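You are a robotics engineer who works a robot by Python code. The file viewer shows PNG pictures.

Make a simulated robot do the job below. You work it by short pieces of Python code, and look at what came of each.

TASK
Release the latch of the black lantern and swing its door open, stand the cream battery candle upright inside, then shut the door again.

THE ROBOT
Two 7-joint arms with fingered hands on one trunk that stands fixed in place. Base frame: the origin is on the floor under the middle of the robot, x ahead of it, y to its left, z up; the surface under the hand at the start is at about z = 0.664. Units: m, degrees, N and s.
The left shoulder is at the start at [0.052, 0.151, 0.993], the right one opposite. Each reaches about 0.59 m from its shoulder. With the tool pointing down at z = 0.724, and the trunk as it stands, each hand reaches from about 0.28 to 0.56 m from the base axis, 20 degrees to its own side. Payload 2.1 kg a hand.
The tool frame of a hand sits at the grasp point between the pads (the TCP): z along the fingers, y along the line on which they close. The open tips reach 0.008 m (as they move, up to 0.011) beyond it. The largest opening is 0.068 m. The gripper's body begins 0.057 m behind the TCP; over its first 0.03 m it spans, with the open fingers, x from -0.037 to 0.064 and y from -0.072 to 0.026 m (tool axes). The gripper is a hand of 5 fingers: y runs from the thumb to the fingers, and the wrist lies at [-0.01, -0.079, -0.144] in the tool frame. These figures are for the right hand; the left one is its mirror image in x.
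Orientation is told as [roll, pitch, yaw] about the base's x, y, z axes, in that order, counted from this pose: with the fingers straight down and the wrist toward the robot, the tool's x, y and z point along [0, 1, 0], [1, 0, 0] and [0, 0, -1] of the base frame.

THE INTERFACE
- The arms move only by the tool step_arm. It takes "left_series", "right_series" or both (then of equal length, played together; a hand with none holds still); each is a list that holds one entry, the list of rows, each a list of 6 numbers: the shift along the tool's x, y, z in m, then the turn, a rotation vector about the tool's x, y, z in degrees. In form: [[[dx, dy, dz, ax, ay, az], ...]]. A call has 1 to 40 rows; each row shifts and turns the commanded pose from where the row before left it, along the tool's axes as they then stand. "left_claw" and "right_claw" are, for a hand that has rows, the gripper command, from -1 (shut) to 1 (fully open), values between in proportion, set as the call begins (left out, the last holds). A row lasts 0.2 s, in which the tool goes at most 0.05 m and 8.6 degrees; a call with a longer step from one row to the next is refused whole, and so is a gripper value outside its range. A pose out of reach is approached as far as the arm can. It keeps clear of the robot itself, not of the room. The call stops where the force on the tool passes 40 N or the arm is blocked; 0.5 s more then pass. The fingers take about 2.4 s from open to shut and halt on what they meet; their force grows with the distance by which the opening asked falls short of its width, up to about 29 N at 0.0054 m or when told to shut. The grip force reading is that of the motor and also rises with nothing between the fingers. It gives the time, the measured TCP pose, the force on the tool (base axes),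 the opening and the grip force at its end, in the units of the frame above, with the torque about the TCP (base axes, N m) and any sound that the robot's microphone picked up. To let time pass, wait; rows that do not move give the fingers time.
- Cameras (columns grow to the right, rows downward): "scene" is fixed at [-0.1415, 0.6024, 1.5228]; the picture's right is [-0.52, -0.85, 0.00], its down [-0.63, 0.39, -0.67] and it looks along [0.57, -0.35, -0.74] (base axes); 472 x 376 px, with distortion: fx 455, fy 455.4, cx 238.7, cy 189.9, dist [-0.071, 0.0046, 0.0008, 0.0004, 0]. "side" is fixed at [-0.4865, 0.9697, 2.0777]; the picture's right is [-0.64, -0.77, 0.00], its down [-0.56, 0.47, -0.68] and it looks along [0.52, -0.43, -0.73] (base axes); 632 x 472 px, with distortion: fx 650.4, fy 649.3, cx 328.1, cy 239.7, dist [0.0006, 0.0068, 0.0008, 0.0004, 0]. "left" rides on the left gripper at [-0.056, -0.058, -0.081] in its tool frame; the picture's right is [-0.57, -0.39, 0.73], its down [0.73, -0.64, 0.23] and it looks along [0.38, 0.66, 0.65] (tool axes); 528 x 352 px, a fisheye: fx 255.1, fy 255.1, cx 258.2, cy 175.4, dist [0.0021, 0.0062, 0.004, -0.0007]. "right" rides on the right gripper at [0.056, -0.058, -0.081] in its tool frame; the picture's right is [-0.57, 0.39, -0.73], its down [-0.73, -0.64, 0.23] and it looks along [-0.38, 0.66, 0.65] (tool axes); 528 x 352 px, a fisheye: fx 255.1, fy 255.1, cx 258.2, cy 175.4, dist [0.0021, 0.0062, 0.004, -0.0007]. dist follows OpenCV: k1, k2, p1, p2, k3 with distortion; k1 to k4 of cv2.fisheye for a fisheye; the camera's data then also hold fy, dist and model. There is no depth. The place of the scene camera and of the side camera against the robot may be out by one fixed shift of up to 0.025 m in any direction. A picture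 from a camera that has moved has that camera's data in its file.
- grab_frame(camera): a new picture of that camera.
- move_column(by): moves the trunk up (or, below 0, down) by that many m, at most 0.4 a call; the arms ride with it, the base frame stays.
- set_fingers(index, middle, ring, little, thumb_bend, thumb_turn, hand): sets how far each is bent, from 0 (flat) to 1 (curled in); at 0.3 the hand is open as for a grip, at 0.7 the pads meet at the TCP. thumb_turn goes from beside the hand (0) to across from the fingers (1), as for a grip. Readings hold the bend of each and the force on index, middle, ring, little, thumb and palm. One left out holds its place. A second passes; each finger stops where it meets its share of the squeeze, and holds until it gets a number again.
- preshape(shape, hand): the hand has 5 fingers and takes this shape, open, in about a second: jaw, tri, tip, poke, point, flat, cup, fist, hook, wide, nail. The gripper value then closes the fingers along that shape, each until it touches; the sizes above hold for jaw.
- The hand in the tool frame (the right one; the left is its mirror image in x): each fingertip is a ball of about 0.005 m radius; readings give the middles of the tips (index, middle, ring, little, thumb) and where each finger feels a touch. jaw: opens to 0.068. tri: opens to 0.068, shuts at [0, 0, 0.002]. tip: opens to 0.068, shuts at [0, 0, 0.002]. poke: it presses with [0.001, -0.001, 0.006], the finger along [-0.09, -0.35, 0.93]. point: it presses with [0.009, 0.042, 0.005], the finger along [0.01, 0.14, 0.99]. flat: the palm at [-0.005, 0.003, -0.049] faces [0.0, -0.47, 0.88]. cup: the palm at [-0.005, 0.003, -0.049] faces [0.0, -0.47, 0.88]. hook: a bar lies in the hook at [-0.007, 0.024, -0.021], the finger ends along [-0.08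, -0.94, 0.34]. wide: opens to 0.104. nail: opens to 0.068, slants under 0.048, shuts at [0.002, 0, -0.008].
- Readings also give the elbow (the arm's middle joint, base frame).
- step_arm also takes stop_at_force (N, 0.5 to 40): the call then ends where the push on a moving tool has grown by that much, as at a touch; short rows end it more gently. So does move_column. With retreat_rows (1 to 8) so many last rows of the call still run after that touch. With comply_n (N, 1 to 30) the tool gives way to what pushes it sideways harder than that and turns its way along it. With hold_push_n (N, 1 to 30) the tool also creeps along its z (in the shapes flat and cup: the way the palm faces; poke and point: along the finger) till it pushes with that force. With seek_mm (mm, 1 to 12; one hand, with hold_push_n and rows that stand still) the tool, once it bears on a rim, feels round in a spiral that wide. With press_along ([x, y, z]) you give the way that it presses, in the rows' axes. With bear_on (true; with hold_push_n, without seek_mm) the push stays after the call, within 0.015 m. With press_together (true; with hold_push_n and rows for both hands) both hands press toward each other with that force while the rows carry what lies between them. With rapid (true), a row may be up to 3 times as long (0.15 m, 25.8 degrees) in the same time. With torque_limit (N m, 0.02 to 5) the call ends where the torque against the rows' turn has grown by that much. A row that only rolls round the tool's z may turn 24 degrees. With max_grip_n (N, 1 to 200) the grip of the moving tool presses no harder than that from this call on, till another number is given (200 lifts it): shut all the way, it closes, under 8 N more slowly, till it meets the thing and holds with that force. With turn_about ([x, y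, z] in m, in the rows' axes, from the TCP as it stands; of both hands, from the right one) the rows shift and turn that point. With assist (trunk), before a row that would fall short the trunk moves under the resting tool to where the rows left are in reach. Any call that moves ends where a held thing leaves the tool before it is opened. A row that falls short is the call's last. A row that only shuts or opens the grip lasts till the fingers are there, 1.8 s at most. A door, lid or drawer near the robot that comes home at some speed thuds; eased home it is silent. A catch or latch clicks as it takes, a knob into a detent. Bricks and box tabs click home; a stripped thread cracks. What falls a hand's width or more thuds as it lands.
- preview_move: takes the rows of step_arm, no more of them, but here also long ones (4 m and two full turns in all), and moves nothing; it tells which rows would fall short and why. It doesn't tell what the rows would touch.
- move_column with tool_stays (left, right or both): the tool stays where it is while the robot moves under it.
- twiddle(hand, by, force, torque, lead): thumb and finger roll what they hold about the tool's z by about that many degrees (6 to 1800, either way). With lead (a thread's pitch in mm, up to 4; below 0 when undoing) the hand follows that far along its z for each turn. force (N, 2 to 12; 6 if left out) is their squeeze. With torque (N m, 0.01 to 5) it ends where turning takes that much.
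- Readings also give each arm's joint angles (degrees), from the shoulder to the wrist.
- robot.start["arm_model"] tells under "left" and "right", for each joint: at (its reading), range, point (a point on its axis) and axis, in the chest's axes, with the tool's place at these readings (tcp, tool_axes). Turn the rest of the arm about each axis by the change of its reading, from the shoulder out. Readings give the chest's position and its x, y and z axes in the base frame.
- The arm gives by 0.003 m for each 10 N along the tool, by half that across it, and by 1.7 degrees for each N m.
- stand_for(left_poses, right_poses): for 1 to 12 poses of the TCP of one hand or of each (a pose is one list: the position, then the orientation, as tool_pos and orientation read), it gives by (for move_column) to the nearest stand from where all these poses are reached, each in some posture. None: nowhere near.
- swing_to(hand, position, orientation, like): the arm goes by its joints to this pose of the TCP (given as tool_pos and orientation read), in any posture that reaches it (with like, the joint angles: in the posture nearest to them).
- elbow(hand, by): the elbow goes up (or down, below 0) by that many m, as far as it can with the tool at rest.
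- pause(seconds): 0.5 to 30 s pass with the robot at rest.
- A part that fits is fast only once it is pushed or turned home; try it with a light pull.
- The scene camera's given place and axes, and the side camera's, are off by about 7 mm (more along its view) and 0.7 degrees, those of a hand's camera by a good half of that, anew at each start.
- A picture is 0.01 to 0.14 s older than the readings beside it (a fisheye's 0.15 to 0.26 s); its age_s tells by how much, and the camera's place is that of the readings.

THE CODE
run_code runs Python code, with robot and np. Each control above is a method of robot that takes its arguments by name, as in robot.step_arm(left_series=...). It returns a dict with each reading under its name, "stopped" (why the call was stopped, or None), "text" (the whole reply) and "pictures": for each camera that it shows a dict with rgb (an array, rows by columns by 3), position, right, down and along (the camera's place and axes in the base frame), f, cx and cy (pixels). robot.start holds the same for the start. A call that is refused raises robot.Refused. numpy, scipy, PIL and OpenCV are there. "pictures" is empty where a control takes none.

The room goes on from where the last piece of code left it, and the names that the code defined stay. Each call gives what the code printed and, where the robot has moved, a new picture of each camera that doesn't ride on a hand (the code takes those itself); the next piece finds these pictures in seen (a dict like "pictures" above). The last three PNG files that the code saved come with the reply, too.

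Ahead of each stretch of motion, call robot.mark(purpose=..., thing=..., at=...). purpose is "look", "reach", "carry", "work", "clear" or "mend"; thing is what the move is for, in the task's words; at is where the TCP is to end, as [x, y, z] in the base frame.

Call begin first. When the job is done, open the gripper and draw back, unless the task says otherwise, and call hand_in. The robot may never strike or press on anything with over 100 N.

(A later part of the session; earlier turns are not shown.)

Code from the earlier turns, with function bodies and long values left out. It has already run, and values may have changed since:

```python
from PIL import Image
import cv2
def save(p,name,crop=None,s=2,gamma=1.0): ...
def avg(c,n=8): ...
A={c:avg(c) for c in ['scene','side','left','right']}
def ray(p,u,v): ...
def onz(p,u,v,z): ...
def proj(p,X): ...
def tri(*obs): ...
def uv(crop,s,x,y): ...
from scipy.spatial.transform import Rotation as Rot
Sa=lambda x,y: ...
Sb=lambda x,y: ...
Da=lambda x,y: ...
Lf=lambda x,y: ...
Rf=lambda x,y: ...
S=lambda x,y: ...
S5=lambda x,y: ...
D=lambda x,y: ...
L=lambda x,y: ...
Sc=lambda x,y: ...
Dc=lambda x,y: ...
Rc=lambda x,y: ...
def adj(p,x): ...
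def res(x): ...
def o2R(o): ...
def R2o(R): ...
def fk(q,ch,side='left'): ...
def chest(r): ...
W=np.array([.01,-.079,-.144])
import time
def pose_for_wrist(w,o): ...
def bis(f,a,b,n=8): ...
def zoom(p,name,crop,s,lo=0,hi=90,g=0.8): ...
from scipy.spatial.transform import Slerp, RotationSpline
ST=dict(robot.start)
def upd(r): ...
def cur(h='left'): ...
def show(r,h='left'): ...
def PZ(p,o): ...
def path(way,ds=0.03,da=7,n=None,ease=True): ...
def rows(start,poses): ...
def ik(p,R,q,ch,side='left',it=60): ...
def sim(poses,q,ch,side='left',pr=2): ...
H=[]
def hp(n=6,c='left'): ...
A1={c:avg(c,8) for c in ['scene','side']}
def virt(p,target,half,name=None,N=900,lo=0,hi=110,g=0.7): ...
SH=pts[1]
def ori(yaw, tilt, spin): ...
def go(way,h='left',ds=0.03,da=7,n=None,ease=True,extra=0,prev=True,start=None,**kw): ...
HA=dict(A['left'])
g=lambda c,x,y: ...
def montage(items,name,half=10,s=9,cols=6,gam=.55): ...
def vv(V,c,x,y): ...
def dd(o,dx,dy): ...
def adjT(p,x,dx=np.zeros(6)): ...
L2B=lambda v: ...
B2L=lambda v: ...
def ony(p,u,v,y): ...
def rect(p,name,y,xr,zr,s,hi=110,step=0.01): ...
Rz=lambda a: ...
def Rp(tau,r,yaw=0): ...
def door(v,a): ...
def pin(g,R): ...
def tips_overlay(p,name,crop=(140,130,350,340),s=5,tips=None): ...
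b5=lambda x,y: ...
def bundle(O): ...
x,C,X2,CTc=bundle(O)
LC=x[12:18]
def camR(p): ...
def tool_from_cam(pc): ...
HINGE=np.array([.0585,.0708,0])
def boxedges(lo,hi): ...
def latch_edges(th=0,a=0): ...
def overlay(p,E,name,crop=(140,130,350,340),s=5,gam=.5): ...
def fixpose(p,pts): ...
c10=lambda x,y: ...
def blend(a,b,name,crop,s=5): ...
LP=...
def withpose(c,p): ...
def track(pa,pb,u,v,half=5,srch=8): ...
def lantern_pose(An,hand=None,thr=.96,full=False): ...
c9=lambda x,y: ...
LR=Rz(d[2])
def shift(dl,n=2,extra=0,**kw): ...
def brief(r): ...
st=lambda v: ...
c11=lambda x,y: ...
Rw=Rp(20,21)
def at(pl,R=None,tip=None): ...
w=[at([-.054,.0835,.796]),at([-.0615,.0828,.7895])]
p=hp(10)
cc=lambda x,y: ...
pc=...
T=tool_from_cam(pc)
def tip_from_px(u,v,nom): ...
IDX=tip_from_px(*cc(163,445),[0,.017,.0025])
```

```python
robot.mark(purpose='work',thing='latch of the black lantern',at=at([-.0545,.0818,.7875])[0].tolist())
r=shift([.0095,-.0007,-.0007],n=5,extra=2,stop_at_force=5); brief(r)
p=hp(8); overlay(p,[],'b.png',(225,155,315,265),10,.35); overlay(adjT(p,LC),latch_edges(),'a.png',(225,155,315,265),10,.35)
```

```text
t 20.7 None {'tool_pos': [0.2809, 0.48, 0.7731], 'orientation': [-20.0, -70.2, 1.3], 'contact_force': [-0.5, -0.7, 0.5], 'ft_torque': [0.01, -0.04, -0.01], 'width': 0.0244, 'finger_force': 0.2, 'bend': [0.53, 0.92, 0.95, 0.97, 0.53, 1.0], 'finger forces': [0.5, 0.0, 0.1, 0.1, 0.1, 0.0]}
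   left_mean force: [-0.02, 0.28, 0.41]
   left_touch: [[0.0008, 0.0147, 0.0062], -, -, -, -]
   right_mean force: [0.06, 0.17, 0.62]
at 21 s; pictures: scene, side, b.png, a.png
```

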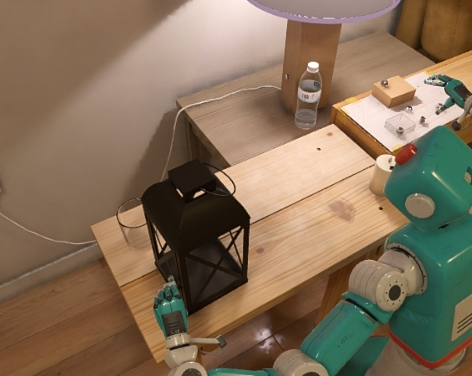

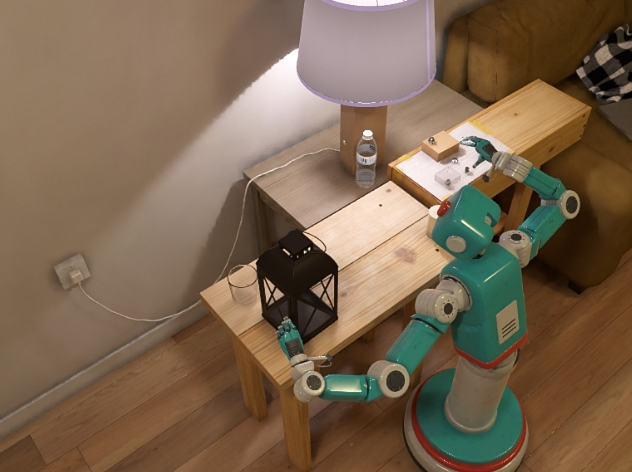

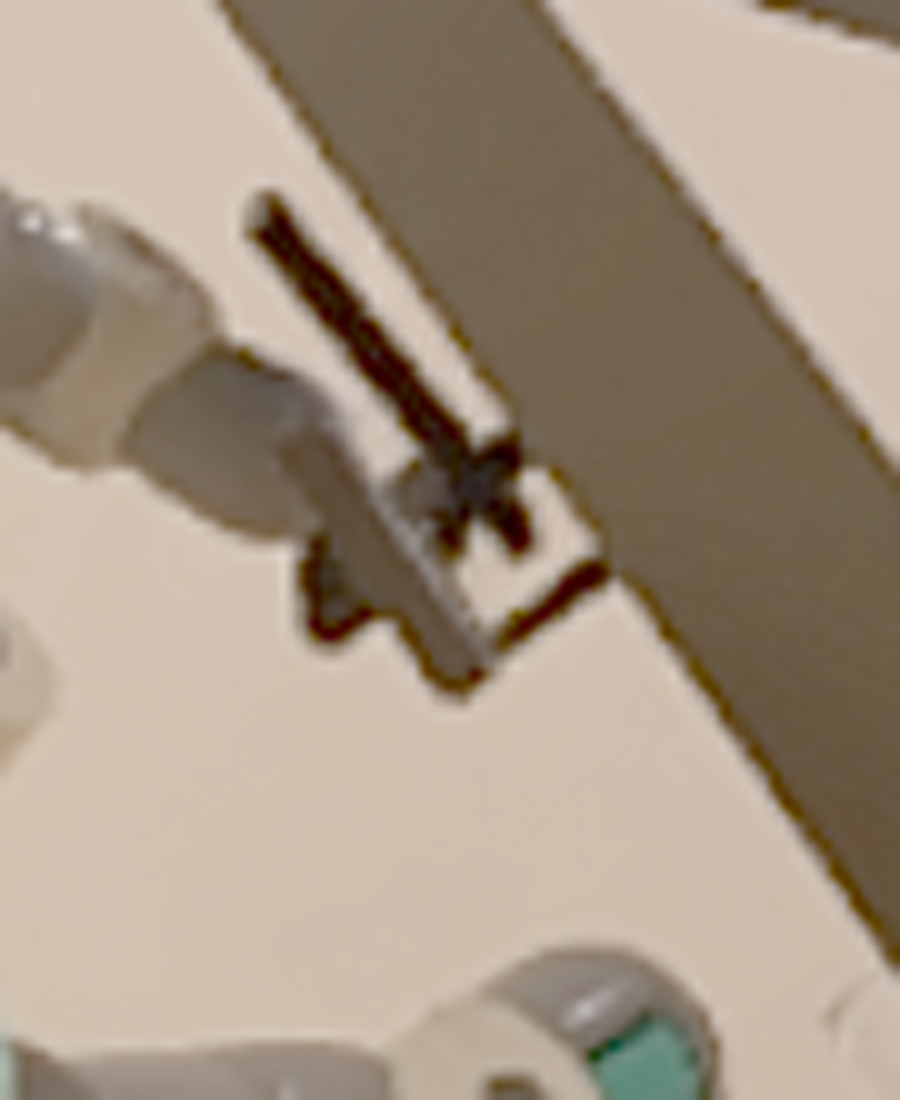

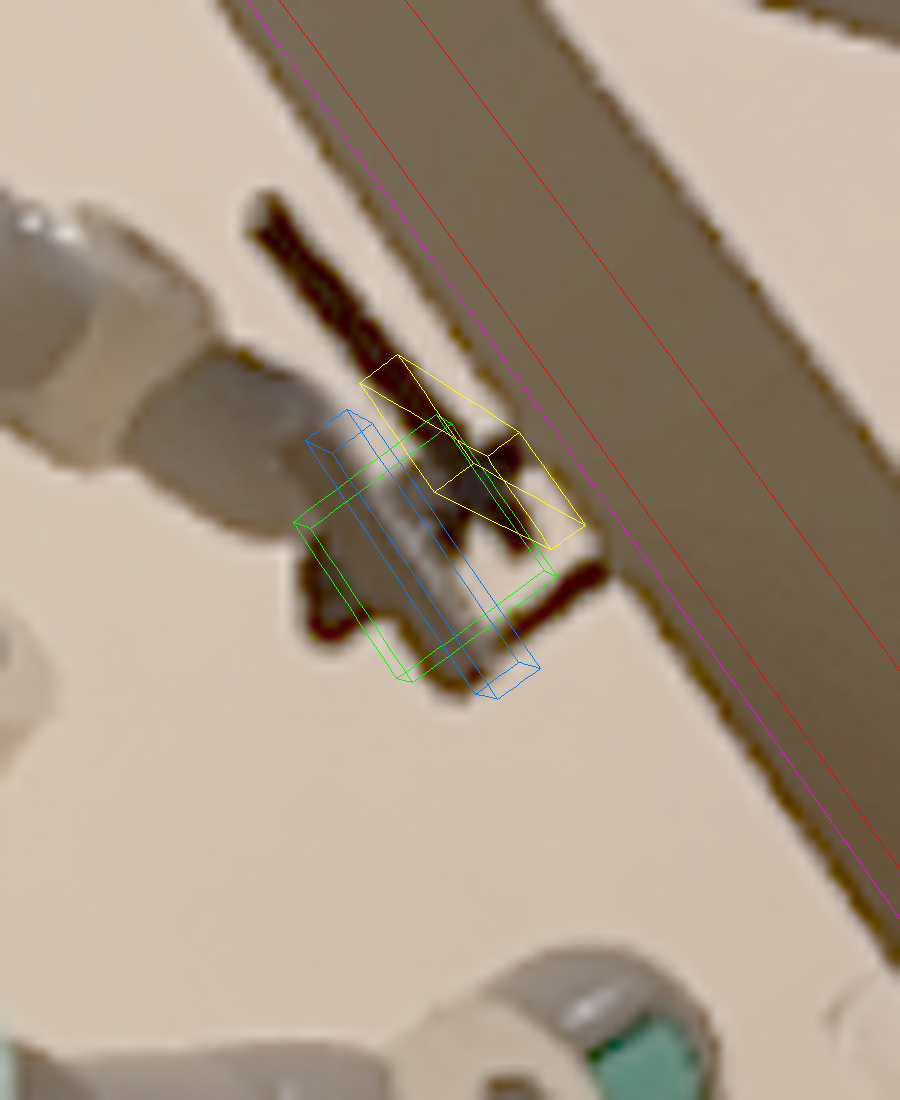

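```python
cc=lambda x,y: uv((225,155),10,x,y)
pc=fixpose(H[-1],[(L2B(LP[n]),U) for n,U in [('keeper top',cc(294,436)),('keeper bot',cc(458,685)),('keeper root',cc(610,570))]])
T=tool_from_cam(pc); print(B2L(T[0]+T[1]@IDX))
def hand_caps(op=.034,curl=False):
    c=[([.01,-.079,-.144],[.01,-.079,-.144],.036),([.01,-.065,-.125],[.01,-.04,-.092],.024),
       ([-.003,-.018,-.066],[-.003,.012,-.045],.013),([.025,-.018,-.066],[.025,.012,-.048],.013),([.01,-.018,-.066],[.01,.012,-.045],.013),
       ([-.002,-.018,-.056],[-.002,-.022-op*.35,-.036],.009),([-.001,-.024-op*.35,-.032],[0,-op-.005,.001],.0055),
       ([-.058,-.061,-.083],[-.058,-.061,-.083],.012),([-.058,-.061,-.083],[-.012,-.04,-.088],.006)]
    for i,(xx,zz) in enumerate(((-.004,.002),(.007,.003),(.018,0),(.028,-.012))):
        if curl and i: c+=[([xx,.018,-.04],[xx,.015,-.018],.006)]; continue
        k=[xx,.02+op*.45,-.018+zz*.5]; c+=[([xx,.018,-.04],k,.006),(k,[xx,op+.005,zz],.0052)]
    return c
def spheres(caps,st=.004):
    out=[]
    for a,b,r_ in caps:
        n=int(np.linalg.norm(np.subtract(a,b))/st)+1
        out+=[[*v,r_] for v in np.linspace(a,b,n)]
    return np.array(out)
def hand_overlay(p,T,sp,crop,s):
    im=np.ascontiguousarray(cv2.resize((255*(p['rgb']/255.)**.7).astype(np.uint8)[crop[1]:crop[3],crop[0]:crop[2]],None,fx=s,fy=s,interpolation=cv2.INTER_CUBIC))
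    X=sp[:,:3]@T[1].T+T[0]; U=(proj(p,X)-crop[:2]+.5)*s; m=np.zeros(im.shape[:2],np.uint8)
    for u,Xi,r_ in zip(U,X,sp[:,3]): cv2.circle(m,(int(u[0]),int(u[1])),int(r_*p['f']/((Xi-p['position'])@p['along'])*s),255,-1)
    cv2.drawContours(im,cv2.findContours(m,cv2.RETR_LIST,cv2.CHAIN_APPROX_NONE)[0],-1,(0,0,255),1); return im
sp=spheres(hand_caps())
Image.fromarray(hand_overlay(withpose('scene',A1['scene']),H[0]['tcp'],sp,(85,205,330,376),5)).save('a.png')
Image.fromarray(hand_overlay(withpose('side',A1['side']),H[0]['tcp'],sp,(240,260,400,360),7)).save('b.png')
Image.fromarray(hand_overlay(withpose('scene',A['scene']),HA['tcp'],sp,(240,110,400,220),7)).save('c.png')
```

```text
fix [ 0.0002 -0.0013 -0.0005] [ 0.0048  0.0078 -0.0236] res [ 0.  -0.2  0.3  0.2 -0.2 -0. ]
[-0.0533  0.0811  0.7885]
at 21 s; pictures: a.png, b.png, c.png
```

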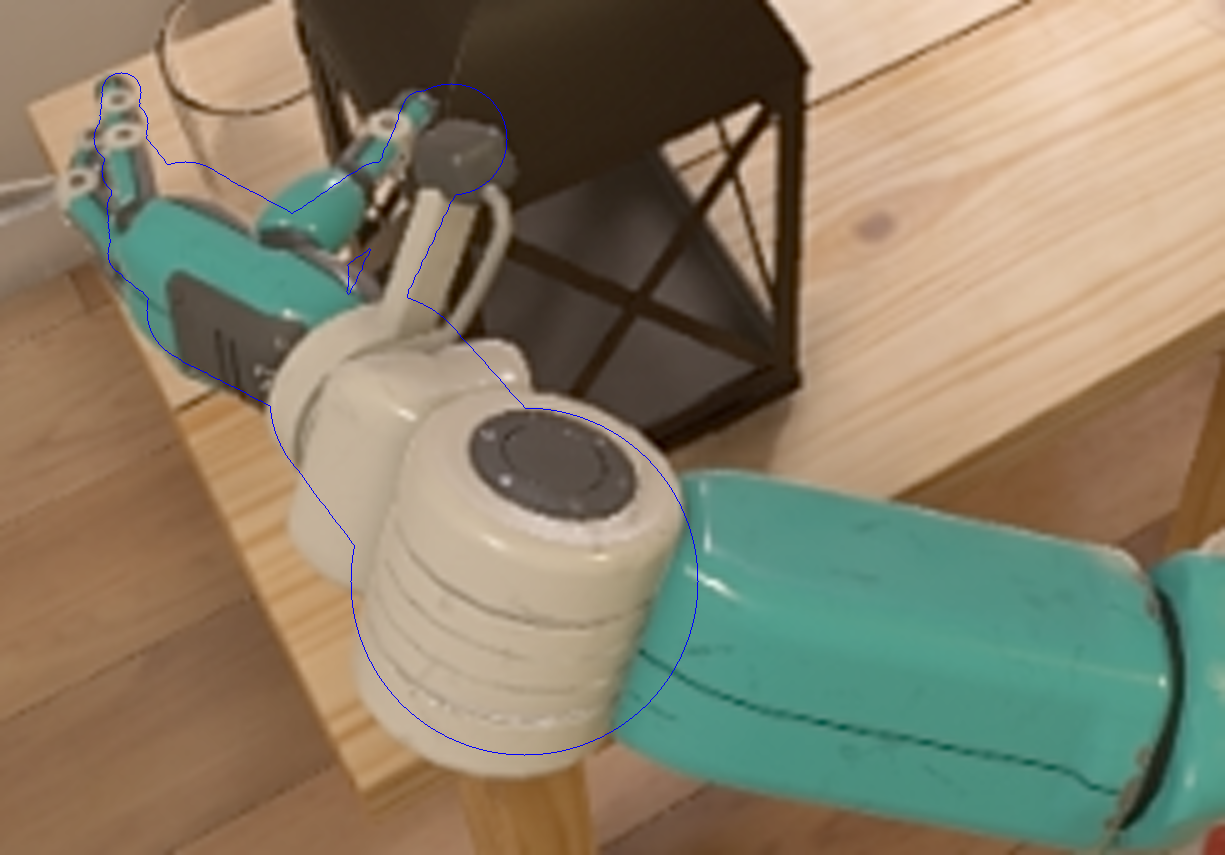

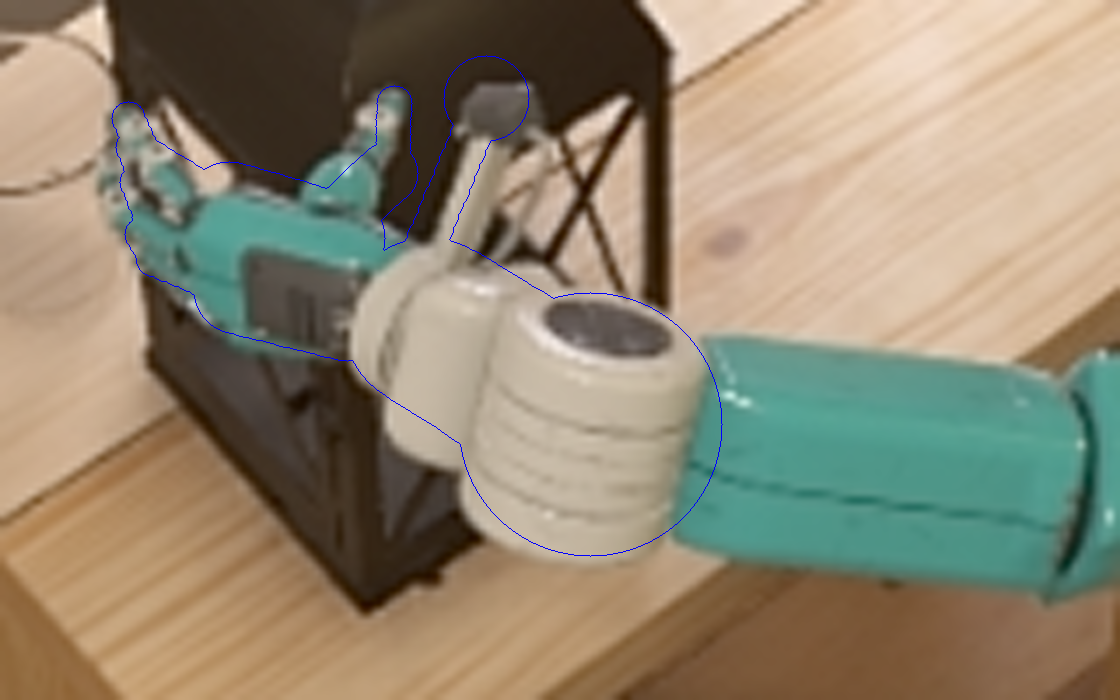

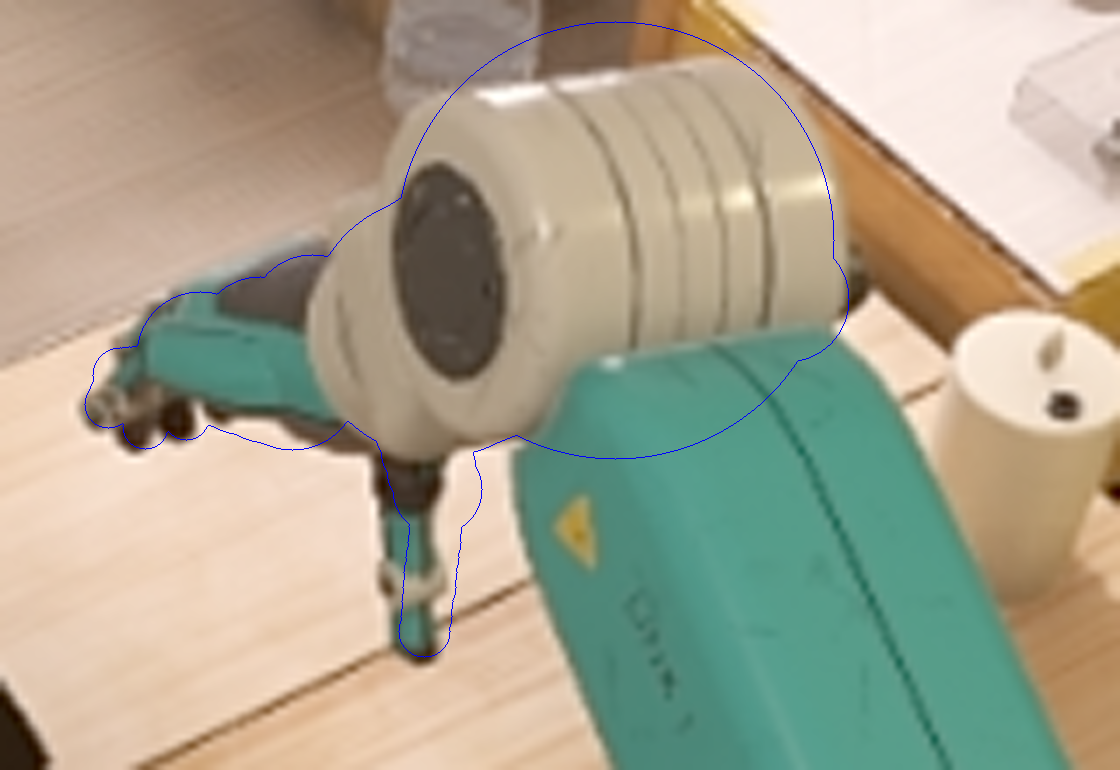

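```python
def hand_caps(op=.034,curl=False):
    c=[([.01,-.052,-.108],[.01,-.045,-.099],.022)]
    for xx in (-.006,.003,.012,.021,.029): c+=[([.01+(xx-.01)*.7,-.03,-.081],[xx,.019,-.047],.010)]
    c+=[([-.003,-.012,-.054],[-.002,-.018-op*.2,-.036],.009),([-.001,-.02-op*.22,-.03],[0,-op-.005,.001],.006),
       ([-.056,-.064,-.084],[-.056,-.064,-.084],.012),([-.056,-.064,-.084],[-.008,-.052,-.09],.006),([-.045,-.073,-.088],[-.004,-.062,-.092],.004)]
    for i,(xx,zz) in enumerate(((-.004,.002),(.007,.003),(.018,0),(.028,-.012))):
        if curl and i: c+=[([xx,.022,-.04],[xx,.016,-.016],.006),([xx,0,-.018],[xx,.016,-.016],.006)]; continue
        if curl: xx=0
        k=[xx,.024+op*.5,-.021+zz*.5]; c+=[([xx,.022,-.042],k,.006),(k,[xx,op+.005,zz],.0052)]
    return c
def circle(c,r_,z): t=np.linspace(0,2*np.pi,40); return np.c_[c[0]+r_*np.cos(t),c[1]+r_*np.sin(t),np.full(40,z)]
def cyl_edges(c,r_,z0,z1):
    E=[]
    for z in(z0,z1):
        k=circle(c,r_,z);E+=[(k[i],k[i+1],(0,0,255)) for i in range(0,39,2)]
    return E
print(X2['ctop'],X2['btn'])
CC=X2['ctop'][:2]; E=cyl_edges(CC,.0295,.6636,X2['ctop'][2])
overlay(withpose('scene',A1['scene']),E,'a.png',(355,140,415,205),12,.9)
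overlay(withpose('side',A1['side']),E,'b.png',(410,195,465,250),12,.9)
overlay(C['right'],E,'c.png',(80,295,175,352),9,.9)
```

```text
[ 0.3293 -0.0968  0.7481] [ 0.3092 -0.0852  0.756 ]
at 21 s; pictures: a.png, b.png, c.png
```

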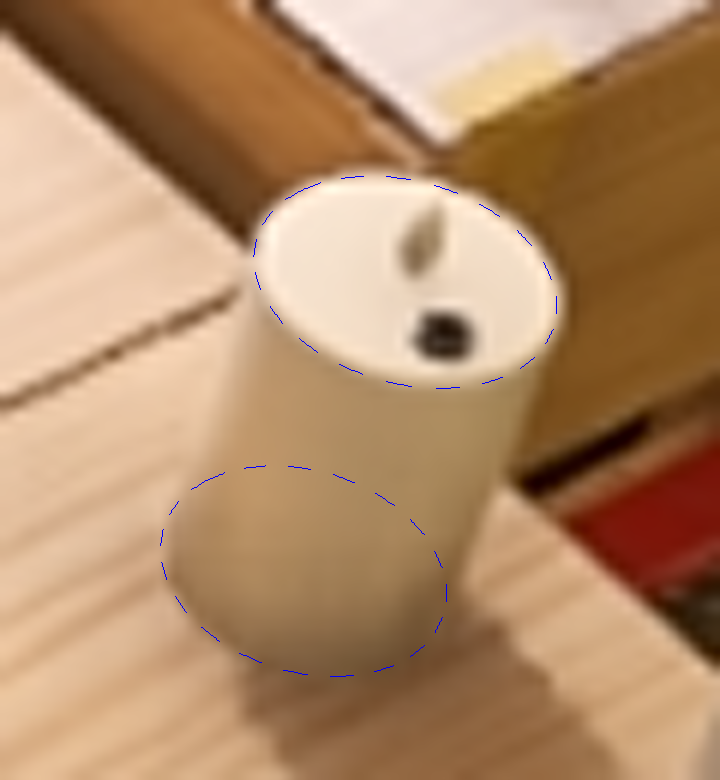

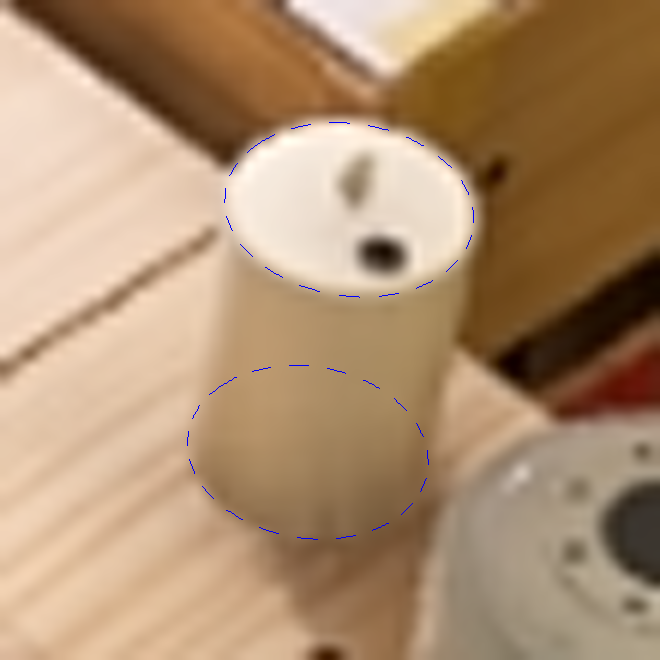

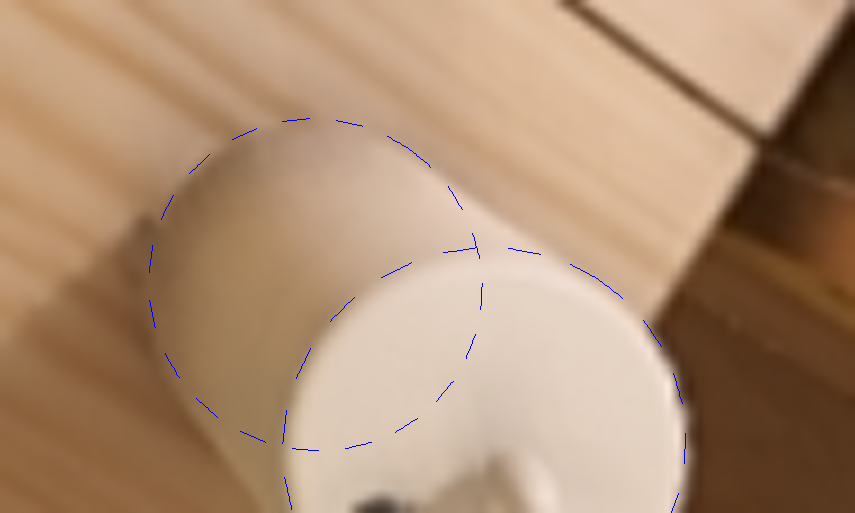

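```python
def sdbox(X,lo,hi):
    lo=np.array(lo);hi=np.array(hi);q=np.abs(X-(lo+hi)/2)-(hi-lo)/2
    return np.linalg.norm(np.maximum(q,0),axis=-1)+np.minimum(q.max(-1),0)
BOX={'near':([-.070,-.07,.664],[-.066,.07,.878]),'far':([.066,-.07,.664],[.070,.07,.878]),'back':([-.07,-.07,.664],[.07,-.066,.878]),
 'postN':([-.07,.064,.664],[-.058,.07,.878]),'postF':([.057,.064,.664],[.07,.072,.878]),'keeper':([-.068,.07,.770],[-.064,.078,.784]),
 'roof':([-.072,-.072,.871],[.072,.072,.905]),'roof2':([-.058,-.058,.9],[.058,.058,.94]),'cap':([-.045,-.095,.93],[.045,.028,.972])}
def sd_lantern(Xl,names=BOX): return np.min([sdbox(Xl,*BOX[k]) for k in names],0)
def sd_door(Xl,a):
    Y=HINGE+(Xl-HINGE)@Rz(a).T
    return np.minimum(sdbox(Y,[-.057,.066,.687],[.058,.0695,.870]),sdbox(Y,[-.057,.069,.776],[-.047,.0835,.798]))
def arm_approx(Pw):
    # elbow outwards and level
    v=Pw-SH; d=np.linalg.norm(v,axis=-1,keepdims=True); u=v/d; dd=np.minimum(d,.4225)
    a=(.2198**2-.2032**2+dd**2)/(2*dd); h=np.sqrt(np.maximum(.2198**2-a**2,0))
    n=np.cross([0,0,1],u); n/=np.linalg.norm(n,axis=-1,keepdims=True)
    return SH+a*u+h*n,d[...,0]
xs=np.arange(-.13,.031,.004); ys=np.arange(-.012,.171,.004); yaws=np.arange(0,85,4)
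def grid(tilt,spin,op,zc,candle=True,dmax=.412):
    sp=spheres(hand_caps(op),.008); out={}
    Xg,Yg=np.meshgrid(xs,ys,indexing='ij'); Cn=L2B(np.stack([Xg,Yg,np.full_like(Xg,zc)],-1)).reshape(-1,3)
    base=[];drs={a:[] for a in (65,75,85,95)}
    for yw in yaws:
        R=ori(yw,tilt,spin); P_=Cn+R@[0,0,.004]; Pw=P_+R@W; El,d=arm_approx(Pw)
        X=[P_[:,None]+sp[:,:3]@R.T]; r_=[sp[:,3]]
        for dz in (-.015,.015):
            X+=[(Pw+[0,0,dz])[:,None],(P_+R@[.01,-.058,-.116]+[0,0,dz*.7])[:,None]]; r_+=[[.031],[.027]]
        X+=[Pw[:,None]+(El-Pw)[:,None]*np.linspace(.1,.7,7)[:,None]]; r_+=[[.03]*7]
        if candle: X+=[Cn[:,None]+np.array([[0,0,.012],[0,0,-.03]])]; r_+=[[.03,.03]]
        X=B2L(np.concatenate(X,1)); r_=np.concatenate(r_)
        c=(sd_lantern(X,['near','far','postN','postF','keeper','roof'])-r_).min(1); c[d>dmax]=-1
        base.append(c.reshape(Xg.shape))
        for a in drs: drs[a].append((sd_door(X,a)-r_).min(1).reshape(Xg.shape))
    return np.array(base),{a:np.array(v) for a,v in drs.items()}
from scipy import ndimage
def widest(c,ygoal):
    for th in np.arange(.02,-.006,-.001):
        lab,n=ndimage.label(c>=th,np.ones((3,3,3)))
        s=set(lab[:,0,:][:,ys>.1].ravel())-{0}; gl=lab[:,xs>-.03][:,:,ys<=ygoal]
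        if s&set(gl.ravel()): return round(th,3)
t=time.time()
for tilt,spin in ((0,0),(15,0),(30,0)):
    b,dr=grid(tilt,spin,.031,.768)
    print(tilt,spin,{a:[widest(np.minimum(b,v),yg) for yg in (.024,.012,0)] for a,v in dr.items()},time.time()-t)
```

```text
0 0 {65: [np.float64(0.007), np.float64(0.004), np.float64(-0.002)], 75: [np.float64(0.007), np.float64(0.004), np.float64(-0.002)], 85: [np.float64(0.007), np.float64(0.004), np.float64(-0.002)], 95: [np.float64(0.007), np.float64(0.004), np.float64(-0.002)]} 5.369112253189087
15 0 {65: [np.float64(0.003), np.float64(0.001), None], 75: [np.float64(0.003), np.float64(0.001), None], 85: [np.float64(0.003), np.float64(0.001), None], 95: [np.float64(0.003), np.float64(0.001), None]} 10.753911256790161
30 0 {65: [np.float64(0.001), np.float64(-0.002), np.float64(-0.004)], 75: [np.float64(0.001), np.float64(-0.002), np.float64(-0.004)], 85: [np.float64(0.001), np.float64(-0.002), np.float64(-0.004)], 95: [np.float64(0.001), np.float64(-0.002), np.float64(-0.004)]} 16.033331155776978
at 21 s; pictures: none, as the robot has not moved
```

```python
from scipy.optimize import minimize
def clr(cx,cy,zc,yw,tilt,spin,op,a,candle=True,detail=False,sp=None,dep=.004):
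    sp=spheres(hand_caps(op),.008) if sp is None else sp
    Cn=L2B([cx,cy,zc]);R=ori(yw,tilt,spin);P_=Cn+R@[0,0,dep];Pw=P_+R@W;El,d=arm_approx(Pw)
    X=[P_+sp[:,:3]@R.T]; r_=[sp[:,3]]
    for dz in (-.015,.015): X+=[[Pw+[0,0,dz]],[P_+R@[.01,-.058,-.116]+[0,0,dz*.7]]]; r_+=[[.031],[.027]]
    X+=[Pw+(El-Pw)*np.linspace(.1,.7,7)[:,None]]; r_+=[[.03]*7]
    if candle: X+=[Cn+np.array([[0,0,.012],[0,0,-.03]])]; r_+=[[.03,.03]]
    Xb=np.concatenate(X);X=B2L(Xb); r_=np.concatenate(r_)
    o={k:sdbox(X,*BOX[k])-r_ for k in ['near','far','postN','postF','keeper','roof']}; o['door']=sd_door(X,a)-r_
    if detail: return {k:(round(float(v.min()),4),np.round(R.T@(Xb[v.argmin()]-P_),3).tolist()) for k,v in o.items() if v.min()<.03},round(float(d),4)
    return np.array([v.min() for v in o.values()]),d
def best_at(cy,zc,tilt,spin,op,a,dmax=.413,x0=(0,35)):
    sp=spheres(hand_caps(op),.008)
    def con(v):
        c,d=clr(v[0]/1e3,cy,zc,v[1],tilt,spin,op,a,sp=sp); return np.r_[c*1e3-v[2],(dmax-d)*1e3]
    s=minimize(lambda v:-v[2],[*x0,0],constraints={'type':'ineq','fun':con},method='SLSQP'); return s.x
for tilt,spin in ((0,0),(0,-15),(-8,0)):
  for cy in (.12,.10,.08,.06,.04,.02,.01,0):
    v=best_at(cy,.768,tilt,spin,.031,80); print(tilt,spin,cy,np.round(v,1),clr(v[0]/1e3,cy,.768,v[1],tilt,spin,.031,80,detail=True) if spin==0 and tilt==0 else '')
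for cy in (.025,.02,.01,0):
    v=best_at(cy,.735,0,0,.034,80); print(cy,np.round(v,1),clr(v[0]/1e3,cy,.735,v[1],0,0,.034,80,detail=True))
```

```text
0 0 0.12 [-13.1  68.4  26. ] ({'postN': (0.0281, [-0.001, -0.031, -0.014]), 'keeper': (0.026, [-0.001, -0.029, -0.022]), 'door': (0.026, [0.007, 0.036, 0.003])}, 0.3542)
0 0 0.1 [-8.3 53.6 19. ] ({'near': (0.0255, [-0.001, -0.029, -0.022]), 'postN': (0.019, [-0.001, -0.031, -0.014]), 'keeper': (0.019, [-0.002, -0.024, -0.036]), 'door': (0.019, [0.007, 0.036, 0.003])}, 0.3764)
0 0 0.08 [-5.  35.1 15. ] ({'near': (0.0223, [-0.001, -0.029, -0.022]), 'postN': (0.015, [-0.001, -0.029, -0.022]), 'keeper': (0.0176, [-0.002, -0.024, -0.036]), 'door': (0.015, [0.007, 0.036, 0.003])}, 0.4095)
0 0 0.06 [-1.3 27.2 14.1] ({'near': (0.0217, [-0.002, -0.024, -0.036]), 'far': (0.0265, [0.007, 0.036, 0.003]), 'postN': (0.0141, [-0.002, -0.024, -0.036]), 'postF': (0.0175, [0.007, 0.036, 0.003]), 'keeper': (0.0184, [-0.002, -0.024, -0.036]), 'door': (0.0141, [0.007, 0.036, 0.003])}, 0.413)
0 0 0.04 [ 0.4 22.7 15.7] ({'near': (0.0167, [-0.056, -0.064, -0.084]), 'far': (0.0242, [0.007, 0.036, 0.003]), 'postN': (0.0157, [-0.002, -0.024, -0.036]), 'postF': (0.0185, [0.007, 0.038, -0.008]), 'keeper': (0.0157, [-0.001, -0.03, -0.081]), 'door': (0.0157, [0.007, 0.04, -0.02])}, 0.4065)
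0 0 0.02 [-0.  33.2 -9.2] ({'near': (-0.0089, [0.011, -0.03, -0.081]), 'far': (0.0263, [0.007, 0.036, 0.003]), 'postN': (-0.0092, [-0.001, -0.03, -0.081]), 'postF': (0.0267, [0.007, 0.04, -0.02]), 'keeper': (-0.0092, [-0.001, -0.03, -0.081]), 'door': (0.0264, [-0.004, 0.039, -0.02])}, 0.3591)
0 0 0.01 [14.9 50.3 -6.3] ({'near': (-0.0063, [0.01, -0.045, -0.099]), 'far': (0.0165, [0.007, 0.036, 0.003]), 'postN': (0.0063, [0.01, -0.045, -0.099]), 'postF': (0.0246, [0.007, 0.04, -0.02]), 'keeper': (0.0145, [0.01, -0.045, -0.099]), 'door': (0.0255, [0.007, 0.04, -0.02])}, 0.3075)
0 0 0 [14.3 48.8 -6.5] ({'near': (-0.0065, [0.01, -0.045, -0.099]), 'far': (0.0166, [0.007, 0.036, 0.003]), 'postN': (0.0126, [0.01, -0.045, -0.099]), 'keeper': (0.0206, [0.01, -0.045, -0.099])}, 0.3022)
0 -15 0.12 [-14.8  67.4  26.9] 
0 -15 0.1 [-9.  54.2 19.3] 
0 -15 0.08 [-4.7 43.  14.6] 
0 -15 0.06 [-2.3 28.6 12.8] 
0 -15 0.04 [-0.9 25.4 13.9] 
0 -15 0.02 [-5.5 13.3 11.3] 
0 -15 0.01 [16.7 57.7 -7.3] 
0 -15 0 [16.1 56.1 -7.3] 
-8 0 0.12 [-13.5  68.8  25.9] 
-8 0 0.1 [-8.5 54.3 18.8] 
-8 0 0.08 [-5.2 35.2 14.8] 
-8 0 0.06 [-1.6 26.5 14.2] 
-8 0 0.04 [ 0.9 24.6 15.7] 
-8 0 0.02 [12.1 47.2 -6.9] 
-8 0 0.01 [13.2 49.1 -6.9] 
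-8 0 0 [12.  46.8 -7. ] 
0.025 [-18.1  53.1  -7.9] ({'near': (-0.0079, [-0.003, -0.009, -0.066]), 'postN': (-0.0071, [-0.005, 0.005, -0.057]), 'keeper': (0.0224, [-0.005, 0.005, -0.057])}, 0.3042)
0.02 [-11.2  12.   11.2] ({'near': (0.0112, [0.0, -0.039, 0.001]), 'postN': (0.0112, [-0.002, -0.023, -0.076]), 'postF': (0.0287, [0.028, 0.041, -0.027]), 'keeper': (0.0112, [-0.056, -0.064, -0.084]), 'door': (0.0292, [0.028, 0.041, -0.027])}, 0.4119)
0.01 [14.9 50.3 -6.3] ({'near': (-0.0063, [0.01, -0.045, -0.099]), 'far': (0.0145, [0.007, 0.039, 0.003]), 'postN': (0.0063, [0.01, -0.045, -0.099]), 'postF': (0.0231, [-0.004, 0.04, -0.009]), 'door': (0.024, [0.007, 0.041, -0.02])}, 0.3089)
0 [15.1 50.7 -6.3] ({'near': (-0.0063, [-0.001, -0.03, -0.081]), 'far': (0.0145, [0.007, 0.039, 0.003]), 'postN': (0.0157, [0.01, -0.045, -0.099]), 'postF': (0.0289, [0.007, 0.041, -0.019])}, 0.2987)
at 21 s; pictures: none, as the robot has not moved
```

```python
I0=np.array([-.0522,.0808,.7878])
def dragpose(a): 
    R=Rz(a*.5)@T[1]; return (door(I0,a)-R@IDX,R)
ps=[dragpose(a) for a in (0,0,0,.7,2,4,6,8)]
print([round(np.linalg.norm(q[0]+q[1]@W-SH),3) for q in map(dragpose,(0,8,16,24))])
robot.mark(purpose='work',thing='door of the black lantern',at=dragpose(24)[0].tolist())
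r=robot.step_arm(left_series=[rows(T,ps)],hold_push_n=2,press_along=(T[1].T@[0,0,-1]).tolist()); brief(r)
p=hp(8); overlay(adjT(p,LC),latch_edges(85,8),'a.png',(215,135,355,275),7,.4)
```

```text
[np.float64(0.385), np.float64(0.389), np.float64(0.393), np.float64(0.396)]
t 22.7 None {'tool_pos': [0.2834, 0.4936, 0.77], 'orientation': [-20.5, -70.1, 6.2], 'contact_force': [-0.2, -0.1, 1.0], 'ft_torque': [0.0, -0.05, -0.05], 'width': 0.0269, 'finger_force': 0.0, 'bend': [0.53, 0.92, 0.95, 0.97, 0.53, 1.0], 'finger forces': [1.0, 0.0, 0.0, 0.0, 0.1, 0.1]}
   left_touch: [[0.0003, 0.0153, 0.0038], -, -, -, -]
at 23 s; pictures: scene, side, a.png
```

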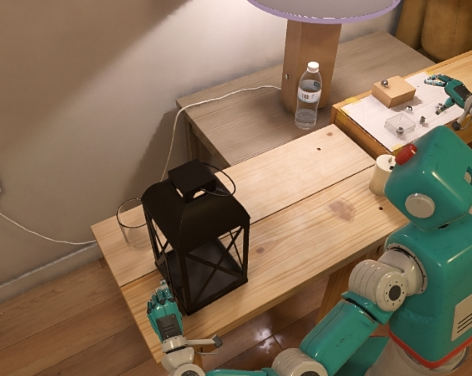

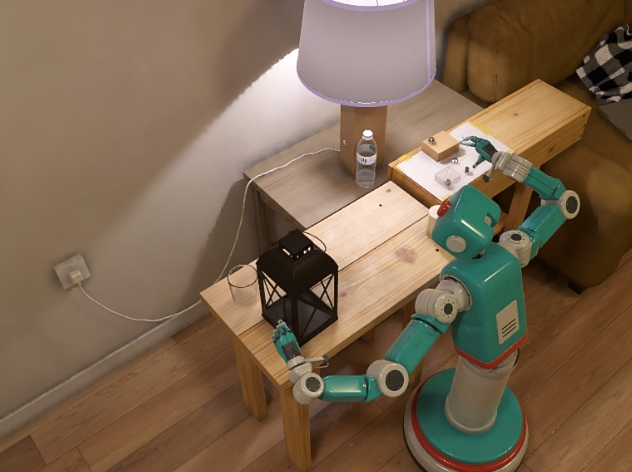

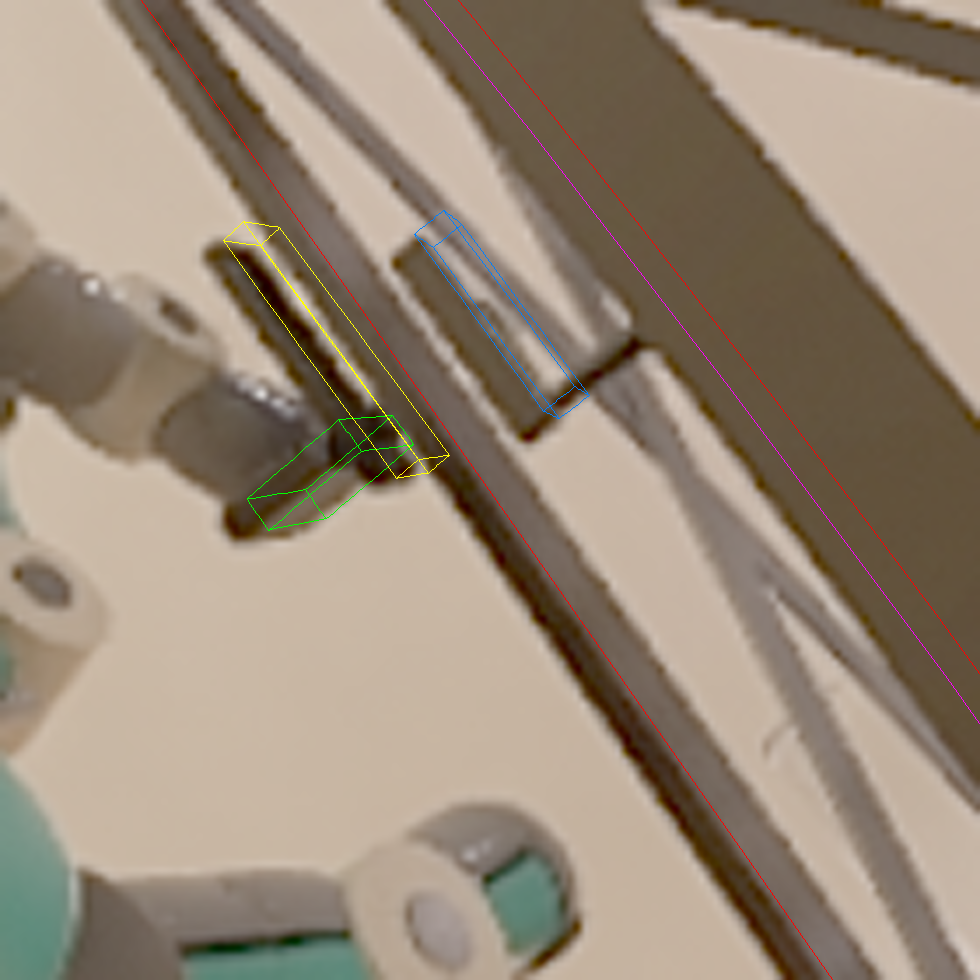

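```python
ps=[dragpose(a) for a in (8,9.5,12,15,18,21,23,24)]
r=robot.step_arm(left_series=[rows(dragpose(8),ps)],hold_push_n=2,press_along=(T[1].T@[0,0,-1]).tolist()); brief(r)
p=hp(8); overlay(adjT(p,LC),latch_edges(88,24),'a.png',(0,0,528,352),2,.45); print(ST['left_joint angles'],ST['left_fingertips'])
```

```text
t 24.7 None {'tool_pos': [0.2925, 0.5233, 0.7699], 'orientation': [-20.4, -70.0, 13.7], 'contact_force': [0.1, -0.8, 2.5], 'ft_torque': [-0.03, -0.04, 0.01], 'width': 0.026, 'finger_force': 0.0, 'bend': [0.53, 0.92, 0.95, 0.97, 0.53, 1.0], 'finger forces': [2.4, 0.1, 0.1, 0.0, 0.1, 0.0]}
   left_touch: [[0.0008, 0.015, 0.0034], -, -, -, -]
[164.4, 114.6, -101.4, 55.2, 150.6, -63.5, -71.3] [[0.0001, 0.0187, 0.0027], [0.0062, -0.002, -0.031], [0.0165, -0.0054, -0.0364], [0.0239, -0.0054, -0.0409], [-0.0002, -0.0192, 0.0022]]
at 25 s; pictures: scene, side, a.png
```

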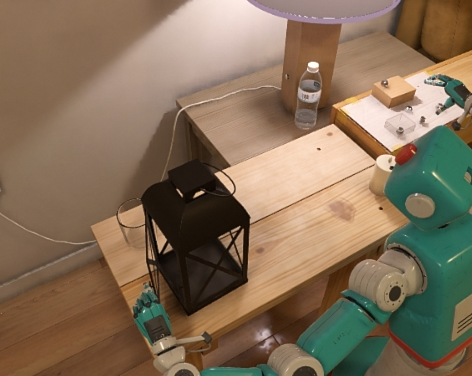

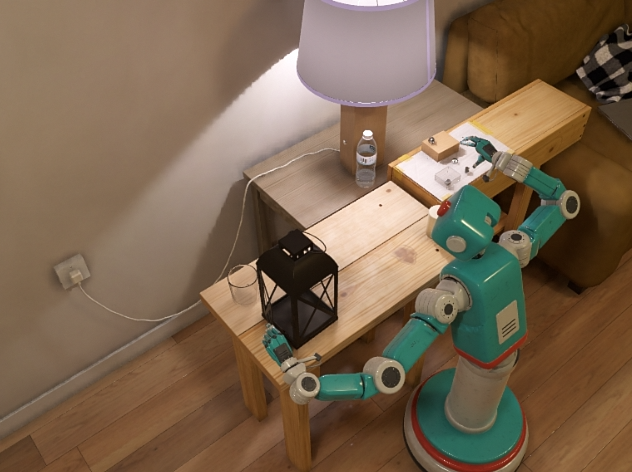

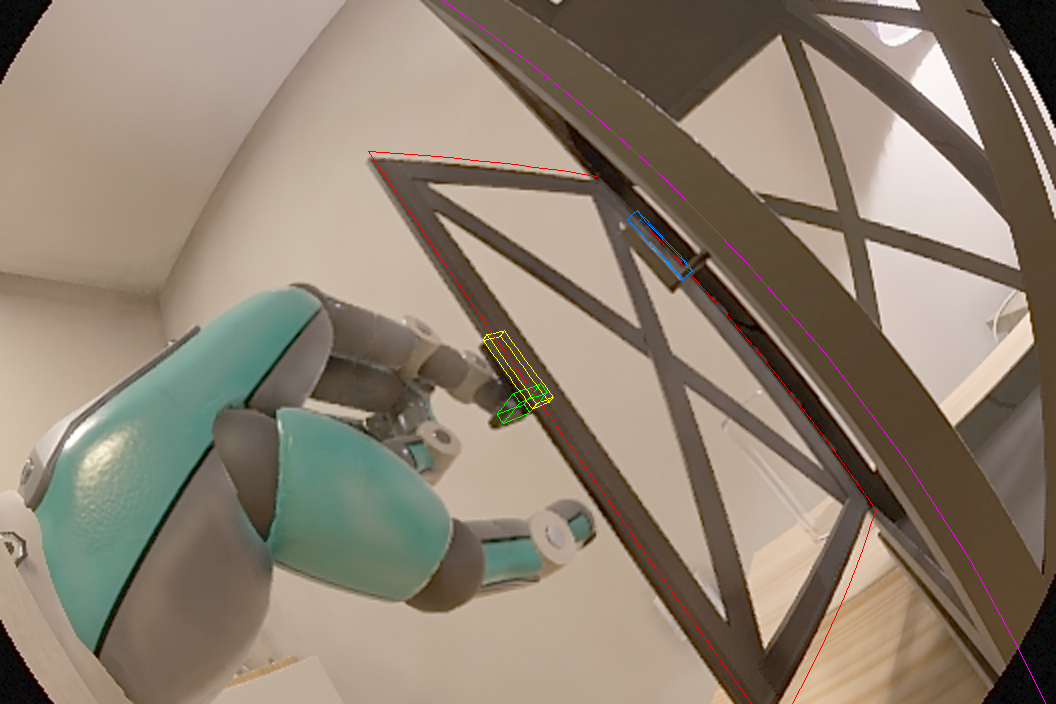

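```python
def arm_spheres(q,ch,P_,R,sp):
    _,_,pts,ax=fk(q,ch); Pw=P_+R@W; a6=ax[5]
    S_=[np.c_[P_+sp[:,:3]@R.T,sp[:,3]]]
    S_+=[[[*(Pw+a6*s),.031] for s in(-.014,0,.014)],[[*(P_+R@[.01,-.058,-.116]+a6*s),.026] for s in(-.01,.01)]]
    S_+=[[[*v,.032] for v in np.linspace(pts[4],Pw,10)],[[*(pts[3]+ax[3]*s),.042] for s in(-.015,.015)],[[*v,.038] for v in np.linspace(pts[2],pts[3],6)]]
    return np.concatenate(S_)
GL=X2['gtop']
def check(poses,angs,sp,q=None,ch=None,pr=1,candle=None):
    q=ST['left_joint angles'] if q is None else q; ch=ch or chest(ST)
    for i,((P_,R),a) in enumerate(zip(poses,angs)):
        q,e,pts=ik(P_,R,q,ch); S_=arm_spheres(q,ch,P_,R,sp); Xl=B2L(S_[:,:3]); r_=S_[:,3]
        cl=sd_lantern(Xl)-r_; cd=sd_door(Xl,a)-r_; ct=sdbox(S_[:,:3],[.213,-.155,.6],[.583,.562,.6636])-r_
        cc_=np.maximum(np.linalg.norm(S_[:,:2]-CC,axis=1)-.03,S_[:,2]-.77)-r_ if candle else [9]
        if i%pr==0 or i==len(poses)-1: print(i,np.round(P_,3),'q',np.round(q).astype(int),'e%.3f d%.3f'%(e,np.linalg.norm(pts[5]-pts[1])),'lant %.3f door %.3f tab %.3f cand %.3f'%(cl.min(),cd.min(),ct.min(),np.min(cc_)),'el',np.round(pts[3],2),np.round(R.T@(S_[cd.argmin(),:3]-P_),3) if cd.min()<.01 else '')
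    return q
THB=np.array([0,-.0192,.0022]); s0=cur()
def pushpose(a,gap=0):
    R=ori(70+(a-24)*.1,8,-10); return (door([-.051,.0655-.0052-gap,.79],a)-R@THB,R)
w1=(s0[0]+LR@Rz(-24)@[-.004,.001,.006],s0[1])
Rm=Slerp([0,1],Rot.from_matrix([s0[1],pushpose(24)[1]]))(.5).as_matrix()
w2=(door([-.072,.075,.785],24),Rm)
pa=[(s0[0]+[0,0,.003],s0[1]),w1]+path([w1,w2,pushpose(24,.005)],ds=.006,da=7.5,ease=False)
angs=[24,27,31,36,41,46,51,56,61,65,69,72,74.5,76.5,78,79]
pb=[pushpose(a) for a in angs]
spt=spheres(hand_caps(.014,True))
check(pa+pb,[24]*len(pa)+angs,spt)
print(robot.preview_move(left_series=[rows(s0,pa+pb)])['text'])
```

```text
0 [0.292 0.523 0.773] q [ 165  114 -102   55  151  -63  -71] e0.000 d0.396 lant 0.043 door -0.007 tab 0.067 cand 9.000 el [0.06 0.36 0.7 ] [-0.     0.021 -0.002]
1 [0.289 0.526 0.776] q [ 164  113 -101   53  150  -64  -71] e0.000 d0.398 lant 0.044 door -0.006 tab 0.071 cand 9.000 el [0.06 0.36 0.7 ] [0.    0.019 0.002]
2 [0.285 0.526 0.778] q [161 115 -99  58 150 -60 -63] e0.000 d0.392 lant 0.041 door -0.002 tab 0.075 cand 9.000 el [0.05 0.36 0.7 ] [-0.     0.019  0.002]
3 [0.283 0.526 0.78 ] q [157 117 -97  62 149 -56 -54] e0.000 d0.387 lant 0.038 door 0.001 tab 0.078 cand 9.000 el [0.04 0.36 0.7 ] [0.    0.019 0.002]
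4 [0.281 0.526 0.781] q [154 119 -95  65 149 -51 -46] e0.000 d0.381 lant 0.036 door 0.004 tab 0.081 cand 9.000 el [0.04 0.35 0.7 ] [0.    0.019 0.002]
5 [0.28  0.526 0.783] q [150 120 -94  68 149 -47 -38] e0.000 d0.376 lant 0.034 door 0.006 tab 0.084 cand 9.000 el [0.03 0.35 0.7 ] [0.    0.019 0.002]
6 [0.28  0.526 0.785] q [145 121 -92  71 148 -44 -29] e0.000 d0.371 lant 0.032 door 0.007 tab 0.087 cand 9.000 el [0.02 0.35 0.7 ] [-0.     0.019  0.002]
7 [0.281 0.525 0.787] q [140 121 -90  74 148 -40 -20] e0.000 d0.367 lant 0.030 door 0.007 tab 0.091 cand 9.000 el [0.02 0.35 0.71] [0.    0.019 0.002]
8 [0.283 0.524 0.789] q [135 122 -89  76 148 -36 -11] e0.000 d0.362 lant 0.027 door 0.006 tab 0.093 cand 9.000 el [0.01 0.35 0.72] [-0.     0.019  0.002]
9 [0.287 0.522 0.79 ] q [129 122 -87  79 148 -33  -2] e0.000 d0.357 lant 0.025 door 0.004 tab 0.096 cand 9.000 el [0.   0.35 0.73] [-0.     0.019  0.002]
10 [0.291 0.52  0.792] q [122 122 -84  81 148 -30   7] e0.000 d0.353 lant 0.023 door 0.004 tab 0.098 cand 9.000 el [0.   0.35 0.74] [-0.     0.019  0.002]
11 [0.297 0.518 0.794] q [115 122 -82  83 149 -27  16] e0.000 d0.349 lant 0.022 door 0.004 tab 0.099 cand 9.000 el [-0.    0.35  0.75] [0.    0.019 0.002]
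12 [0.299 0.523 0.794] q [116 121 -82  80 149 -28  16] e0.000 d0.354 lant 0.027 door -0.000 tab 0.099 cand 9.000 el [0.   0.35 0.75] [ 0.    -0.019  0.001]
13 [0.3   0.528 0.794] q [116 119 -82  78 149 -29  15] e0.000 d0.359 lant 0.032 door -0.000 tab 0.099 cand 9.000 el [0.01 0.35 0.75] [ 0.    -0.019  0.001]
14 [0.303 0.535 0.794] q [116 118 -82  75 149 -30  14] e0.000 d0.365 lant 0.040 door -0.000 tab 0.098 cand 9.000 el [0.02 0.36 0.75] [ 0.    -0.019  0.001]
15 [0.307 0.544 0.794] q [117 115 -82  70 149 -31  13] e0.000 d0.373 lant 0.049 door -0.000 tab 0.097 cand 9.000 el [0.03 0.36 0.75] [ 0.    -0.019  0.001]
16 [0.312 0.552 0.794] q [117 112 -82  66 149 -32  12] e0.000 d0.380 lant 0.056 door -0.000 tab 0.096 cand 9.000 el [0.04 0.36 0.75] [ 0.    -0.019  0.001]
17 [0.317 0.56  0.794] q [118 109 -82  61 150 -33  11] e0.000 d0.387 lant 0.056 door 0.000 tab 0.094 cand 9.000 el [0.05 0.37 0.75] [ 0.    -0.019  0.001]
18 [0.323 0.567 0.794] q [118 106 -82  56 150 -34  10] e0.000 d0.394 lant 0.057 door 0.000 tab 0.093 cand 9.000 el [0.06 0.37 0.75] [ 0.    -0.019  0.001]
19 [0.33  0.574 0.794] q [119 103 -82  51 150 -36   8] e0.000 d0.401 lant 0.057 door 0.000 tab 0.092 cand 9.000 el [0.07 0.37 0.75] [ 0.    -0.019  0.001]
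20 [0.337 0.58  0.794] q [119  99 -82  46 150 -37   7] e0.000 d0.407 lant 0.059 door 0.000 tab 0.089 cand 9.000 el [0.08 0.37 0.76] [ 0.    -0.019  0.001]
21 [0.343 0.585 0.794] q [120  96 -82  41 150 -38   6] e0.000 d0.411 lant 0.060 door 0.000 tab 0.087 cand 9.000 el [0.09 0.37 0.76] [ 0.    -0.019  0.001]
22 [0.35  0.589 0.794] q [120  93 -81  35 151 -40   4] e0.000 d0.416 lant 0.061 door 0.000 tab 0.085 cand 9.000 el [0.11 0.37 0.76] [ 0.    -0.019  0.001]
23 [0.355 0.591 0.794] q [120  90 -81  30 151 -41   3] e0.000 d0.419 lant 0.063 door 0.001 tab 0.082 cand 9.000 el [0.12 0.37 0.76] [ 0.    -0.019  0.001]
24 [0.359 0.593 0.794] q [121  87 -81  25 151 -43   1] e0.000 d0.421 lant 0.064 door 0.001 tab 0.076 cand 9.000 el [0.13 0.37 0.77] [ 0.    -0.019  0.001]
25 [0.363 0.595 0.794] q [122  83 -80  19 150 -45   0] e0.000 d0.423 lant 0.065 door 0.001 tab 0.071 cand 9.000 el [0.14 0.36 0.77] [ 0.    -0.019  0.001]
26 [0.365 0.596 0.794] q [123  81 -80  14 150 -47  -2] e0.001 d0.423 lant 0.062 door 0.001 tab 0.068 cand 9.000 el [0.15 0.36 0.77] [ 0.    -0.019  0.001]
27 [0.367 0.597 0.794] q [123  80 -80  14 150 -46  -2] e0.001 d0.423 lant 0.061 door 0.001 tab 0.068 cand 9.000 el [0.15 0.36 0.77] [ 0.    -0.019  0.001]
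every row is in reach
left fingertips at the last pose, as now bent (base frame): [[0.375, 0.613, 0.797], [0.336, 0.603, 0.792], [0.329, 0.604, 0.782], [0.324, 0.607, 0.775], [0.364, 0.578, 0.79]]
at 25 s; pictures: scene, side
```

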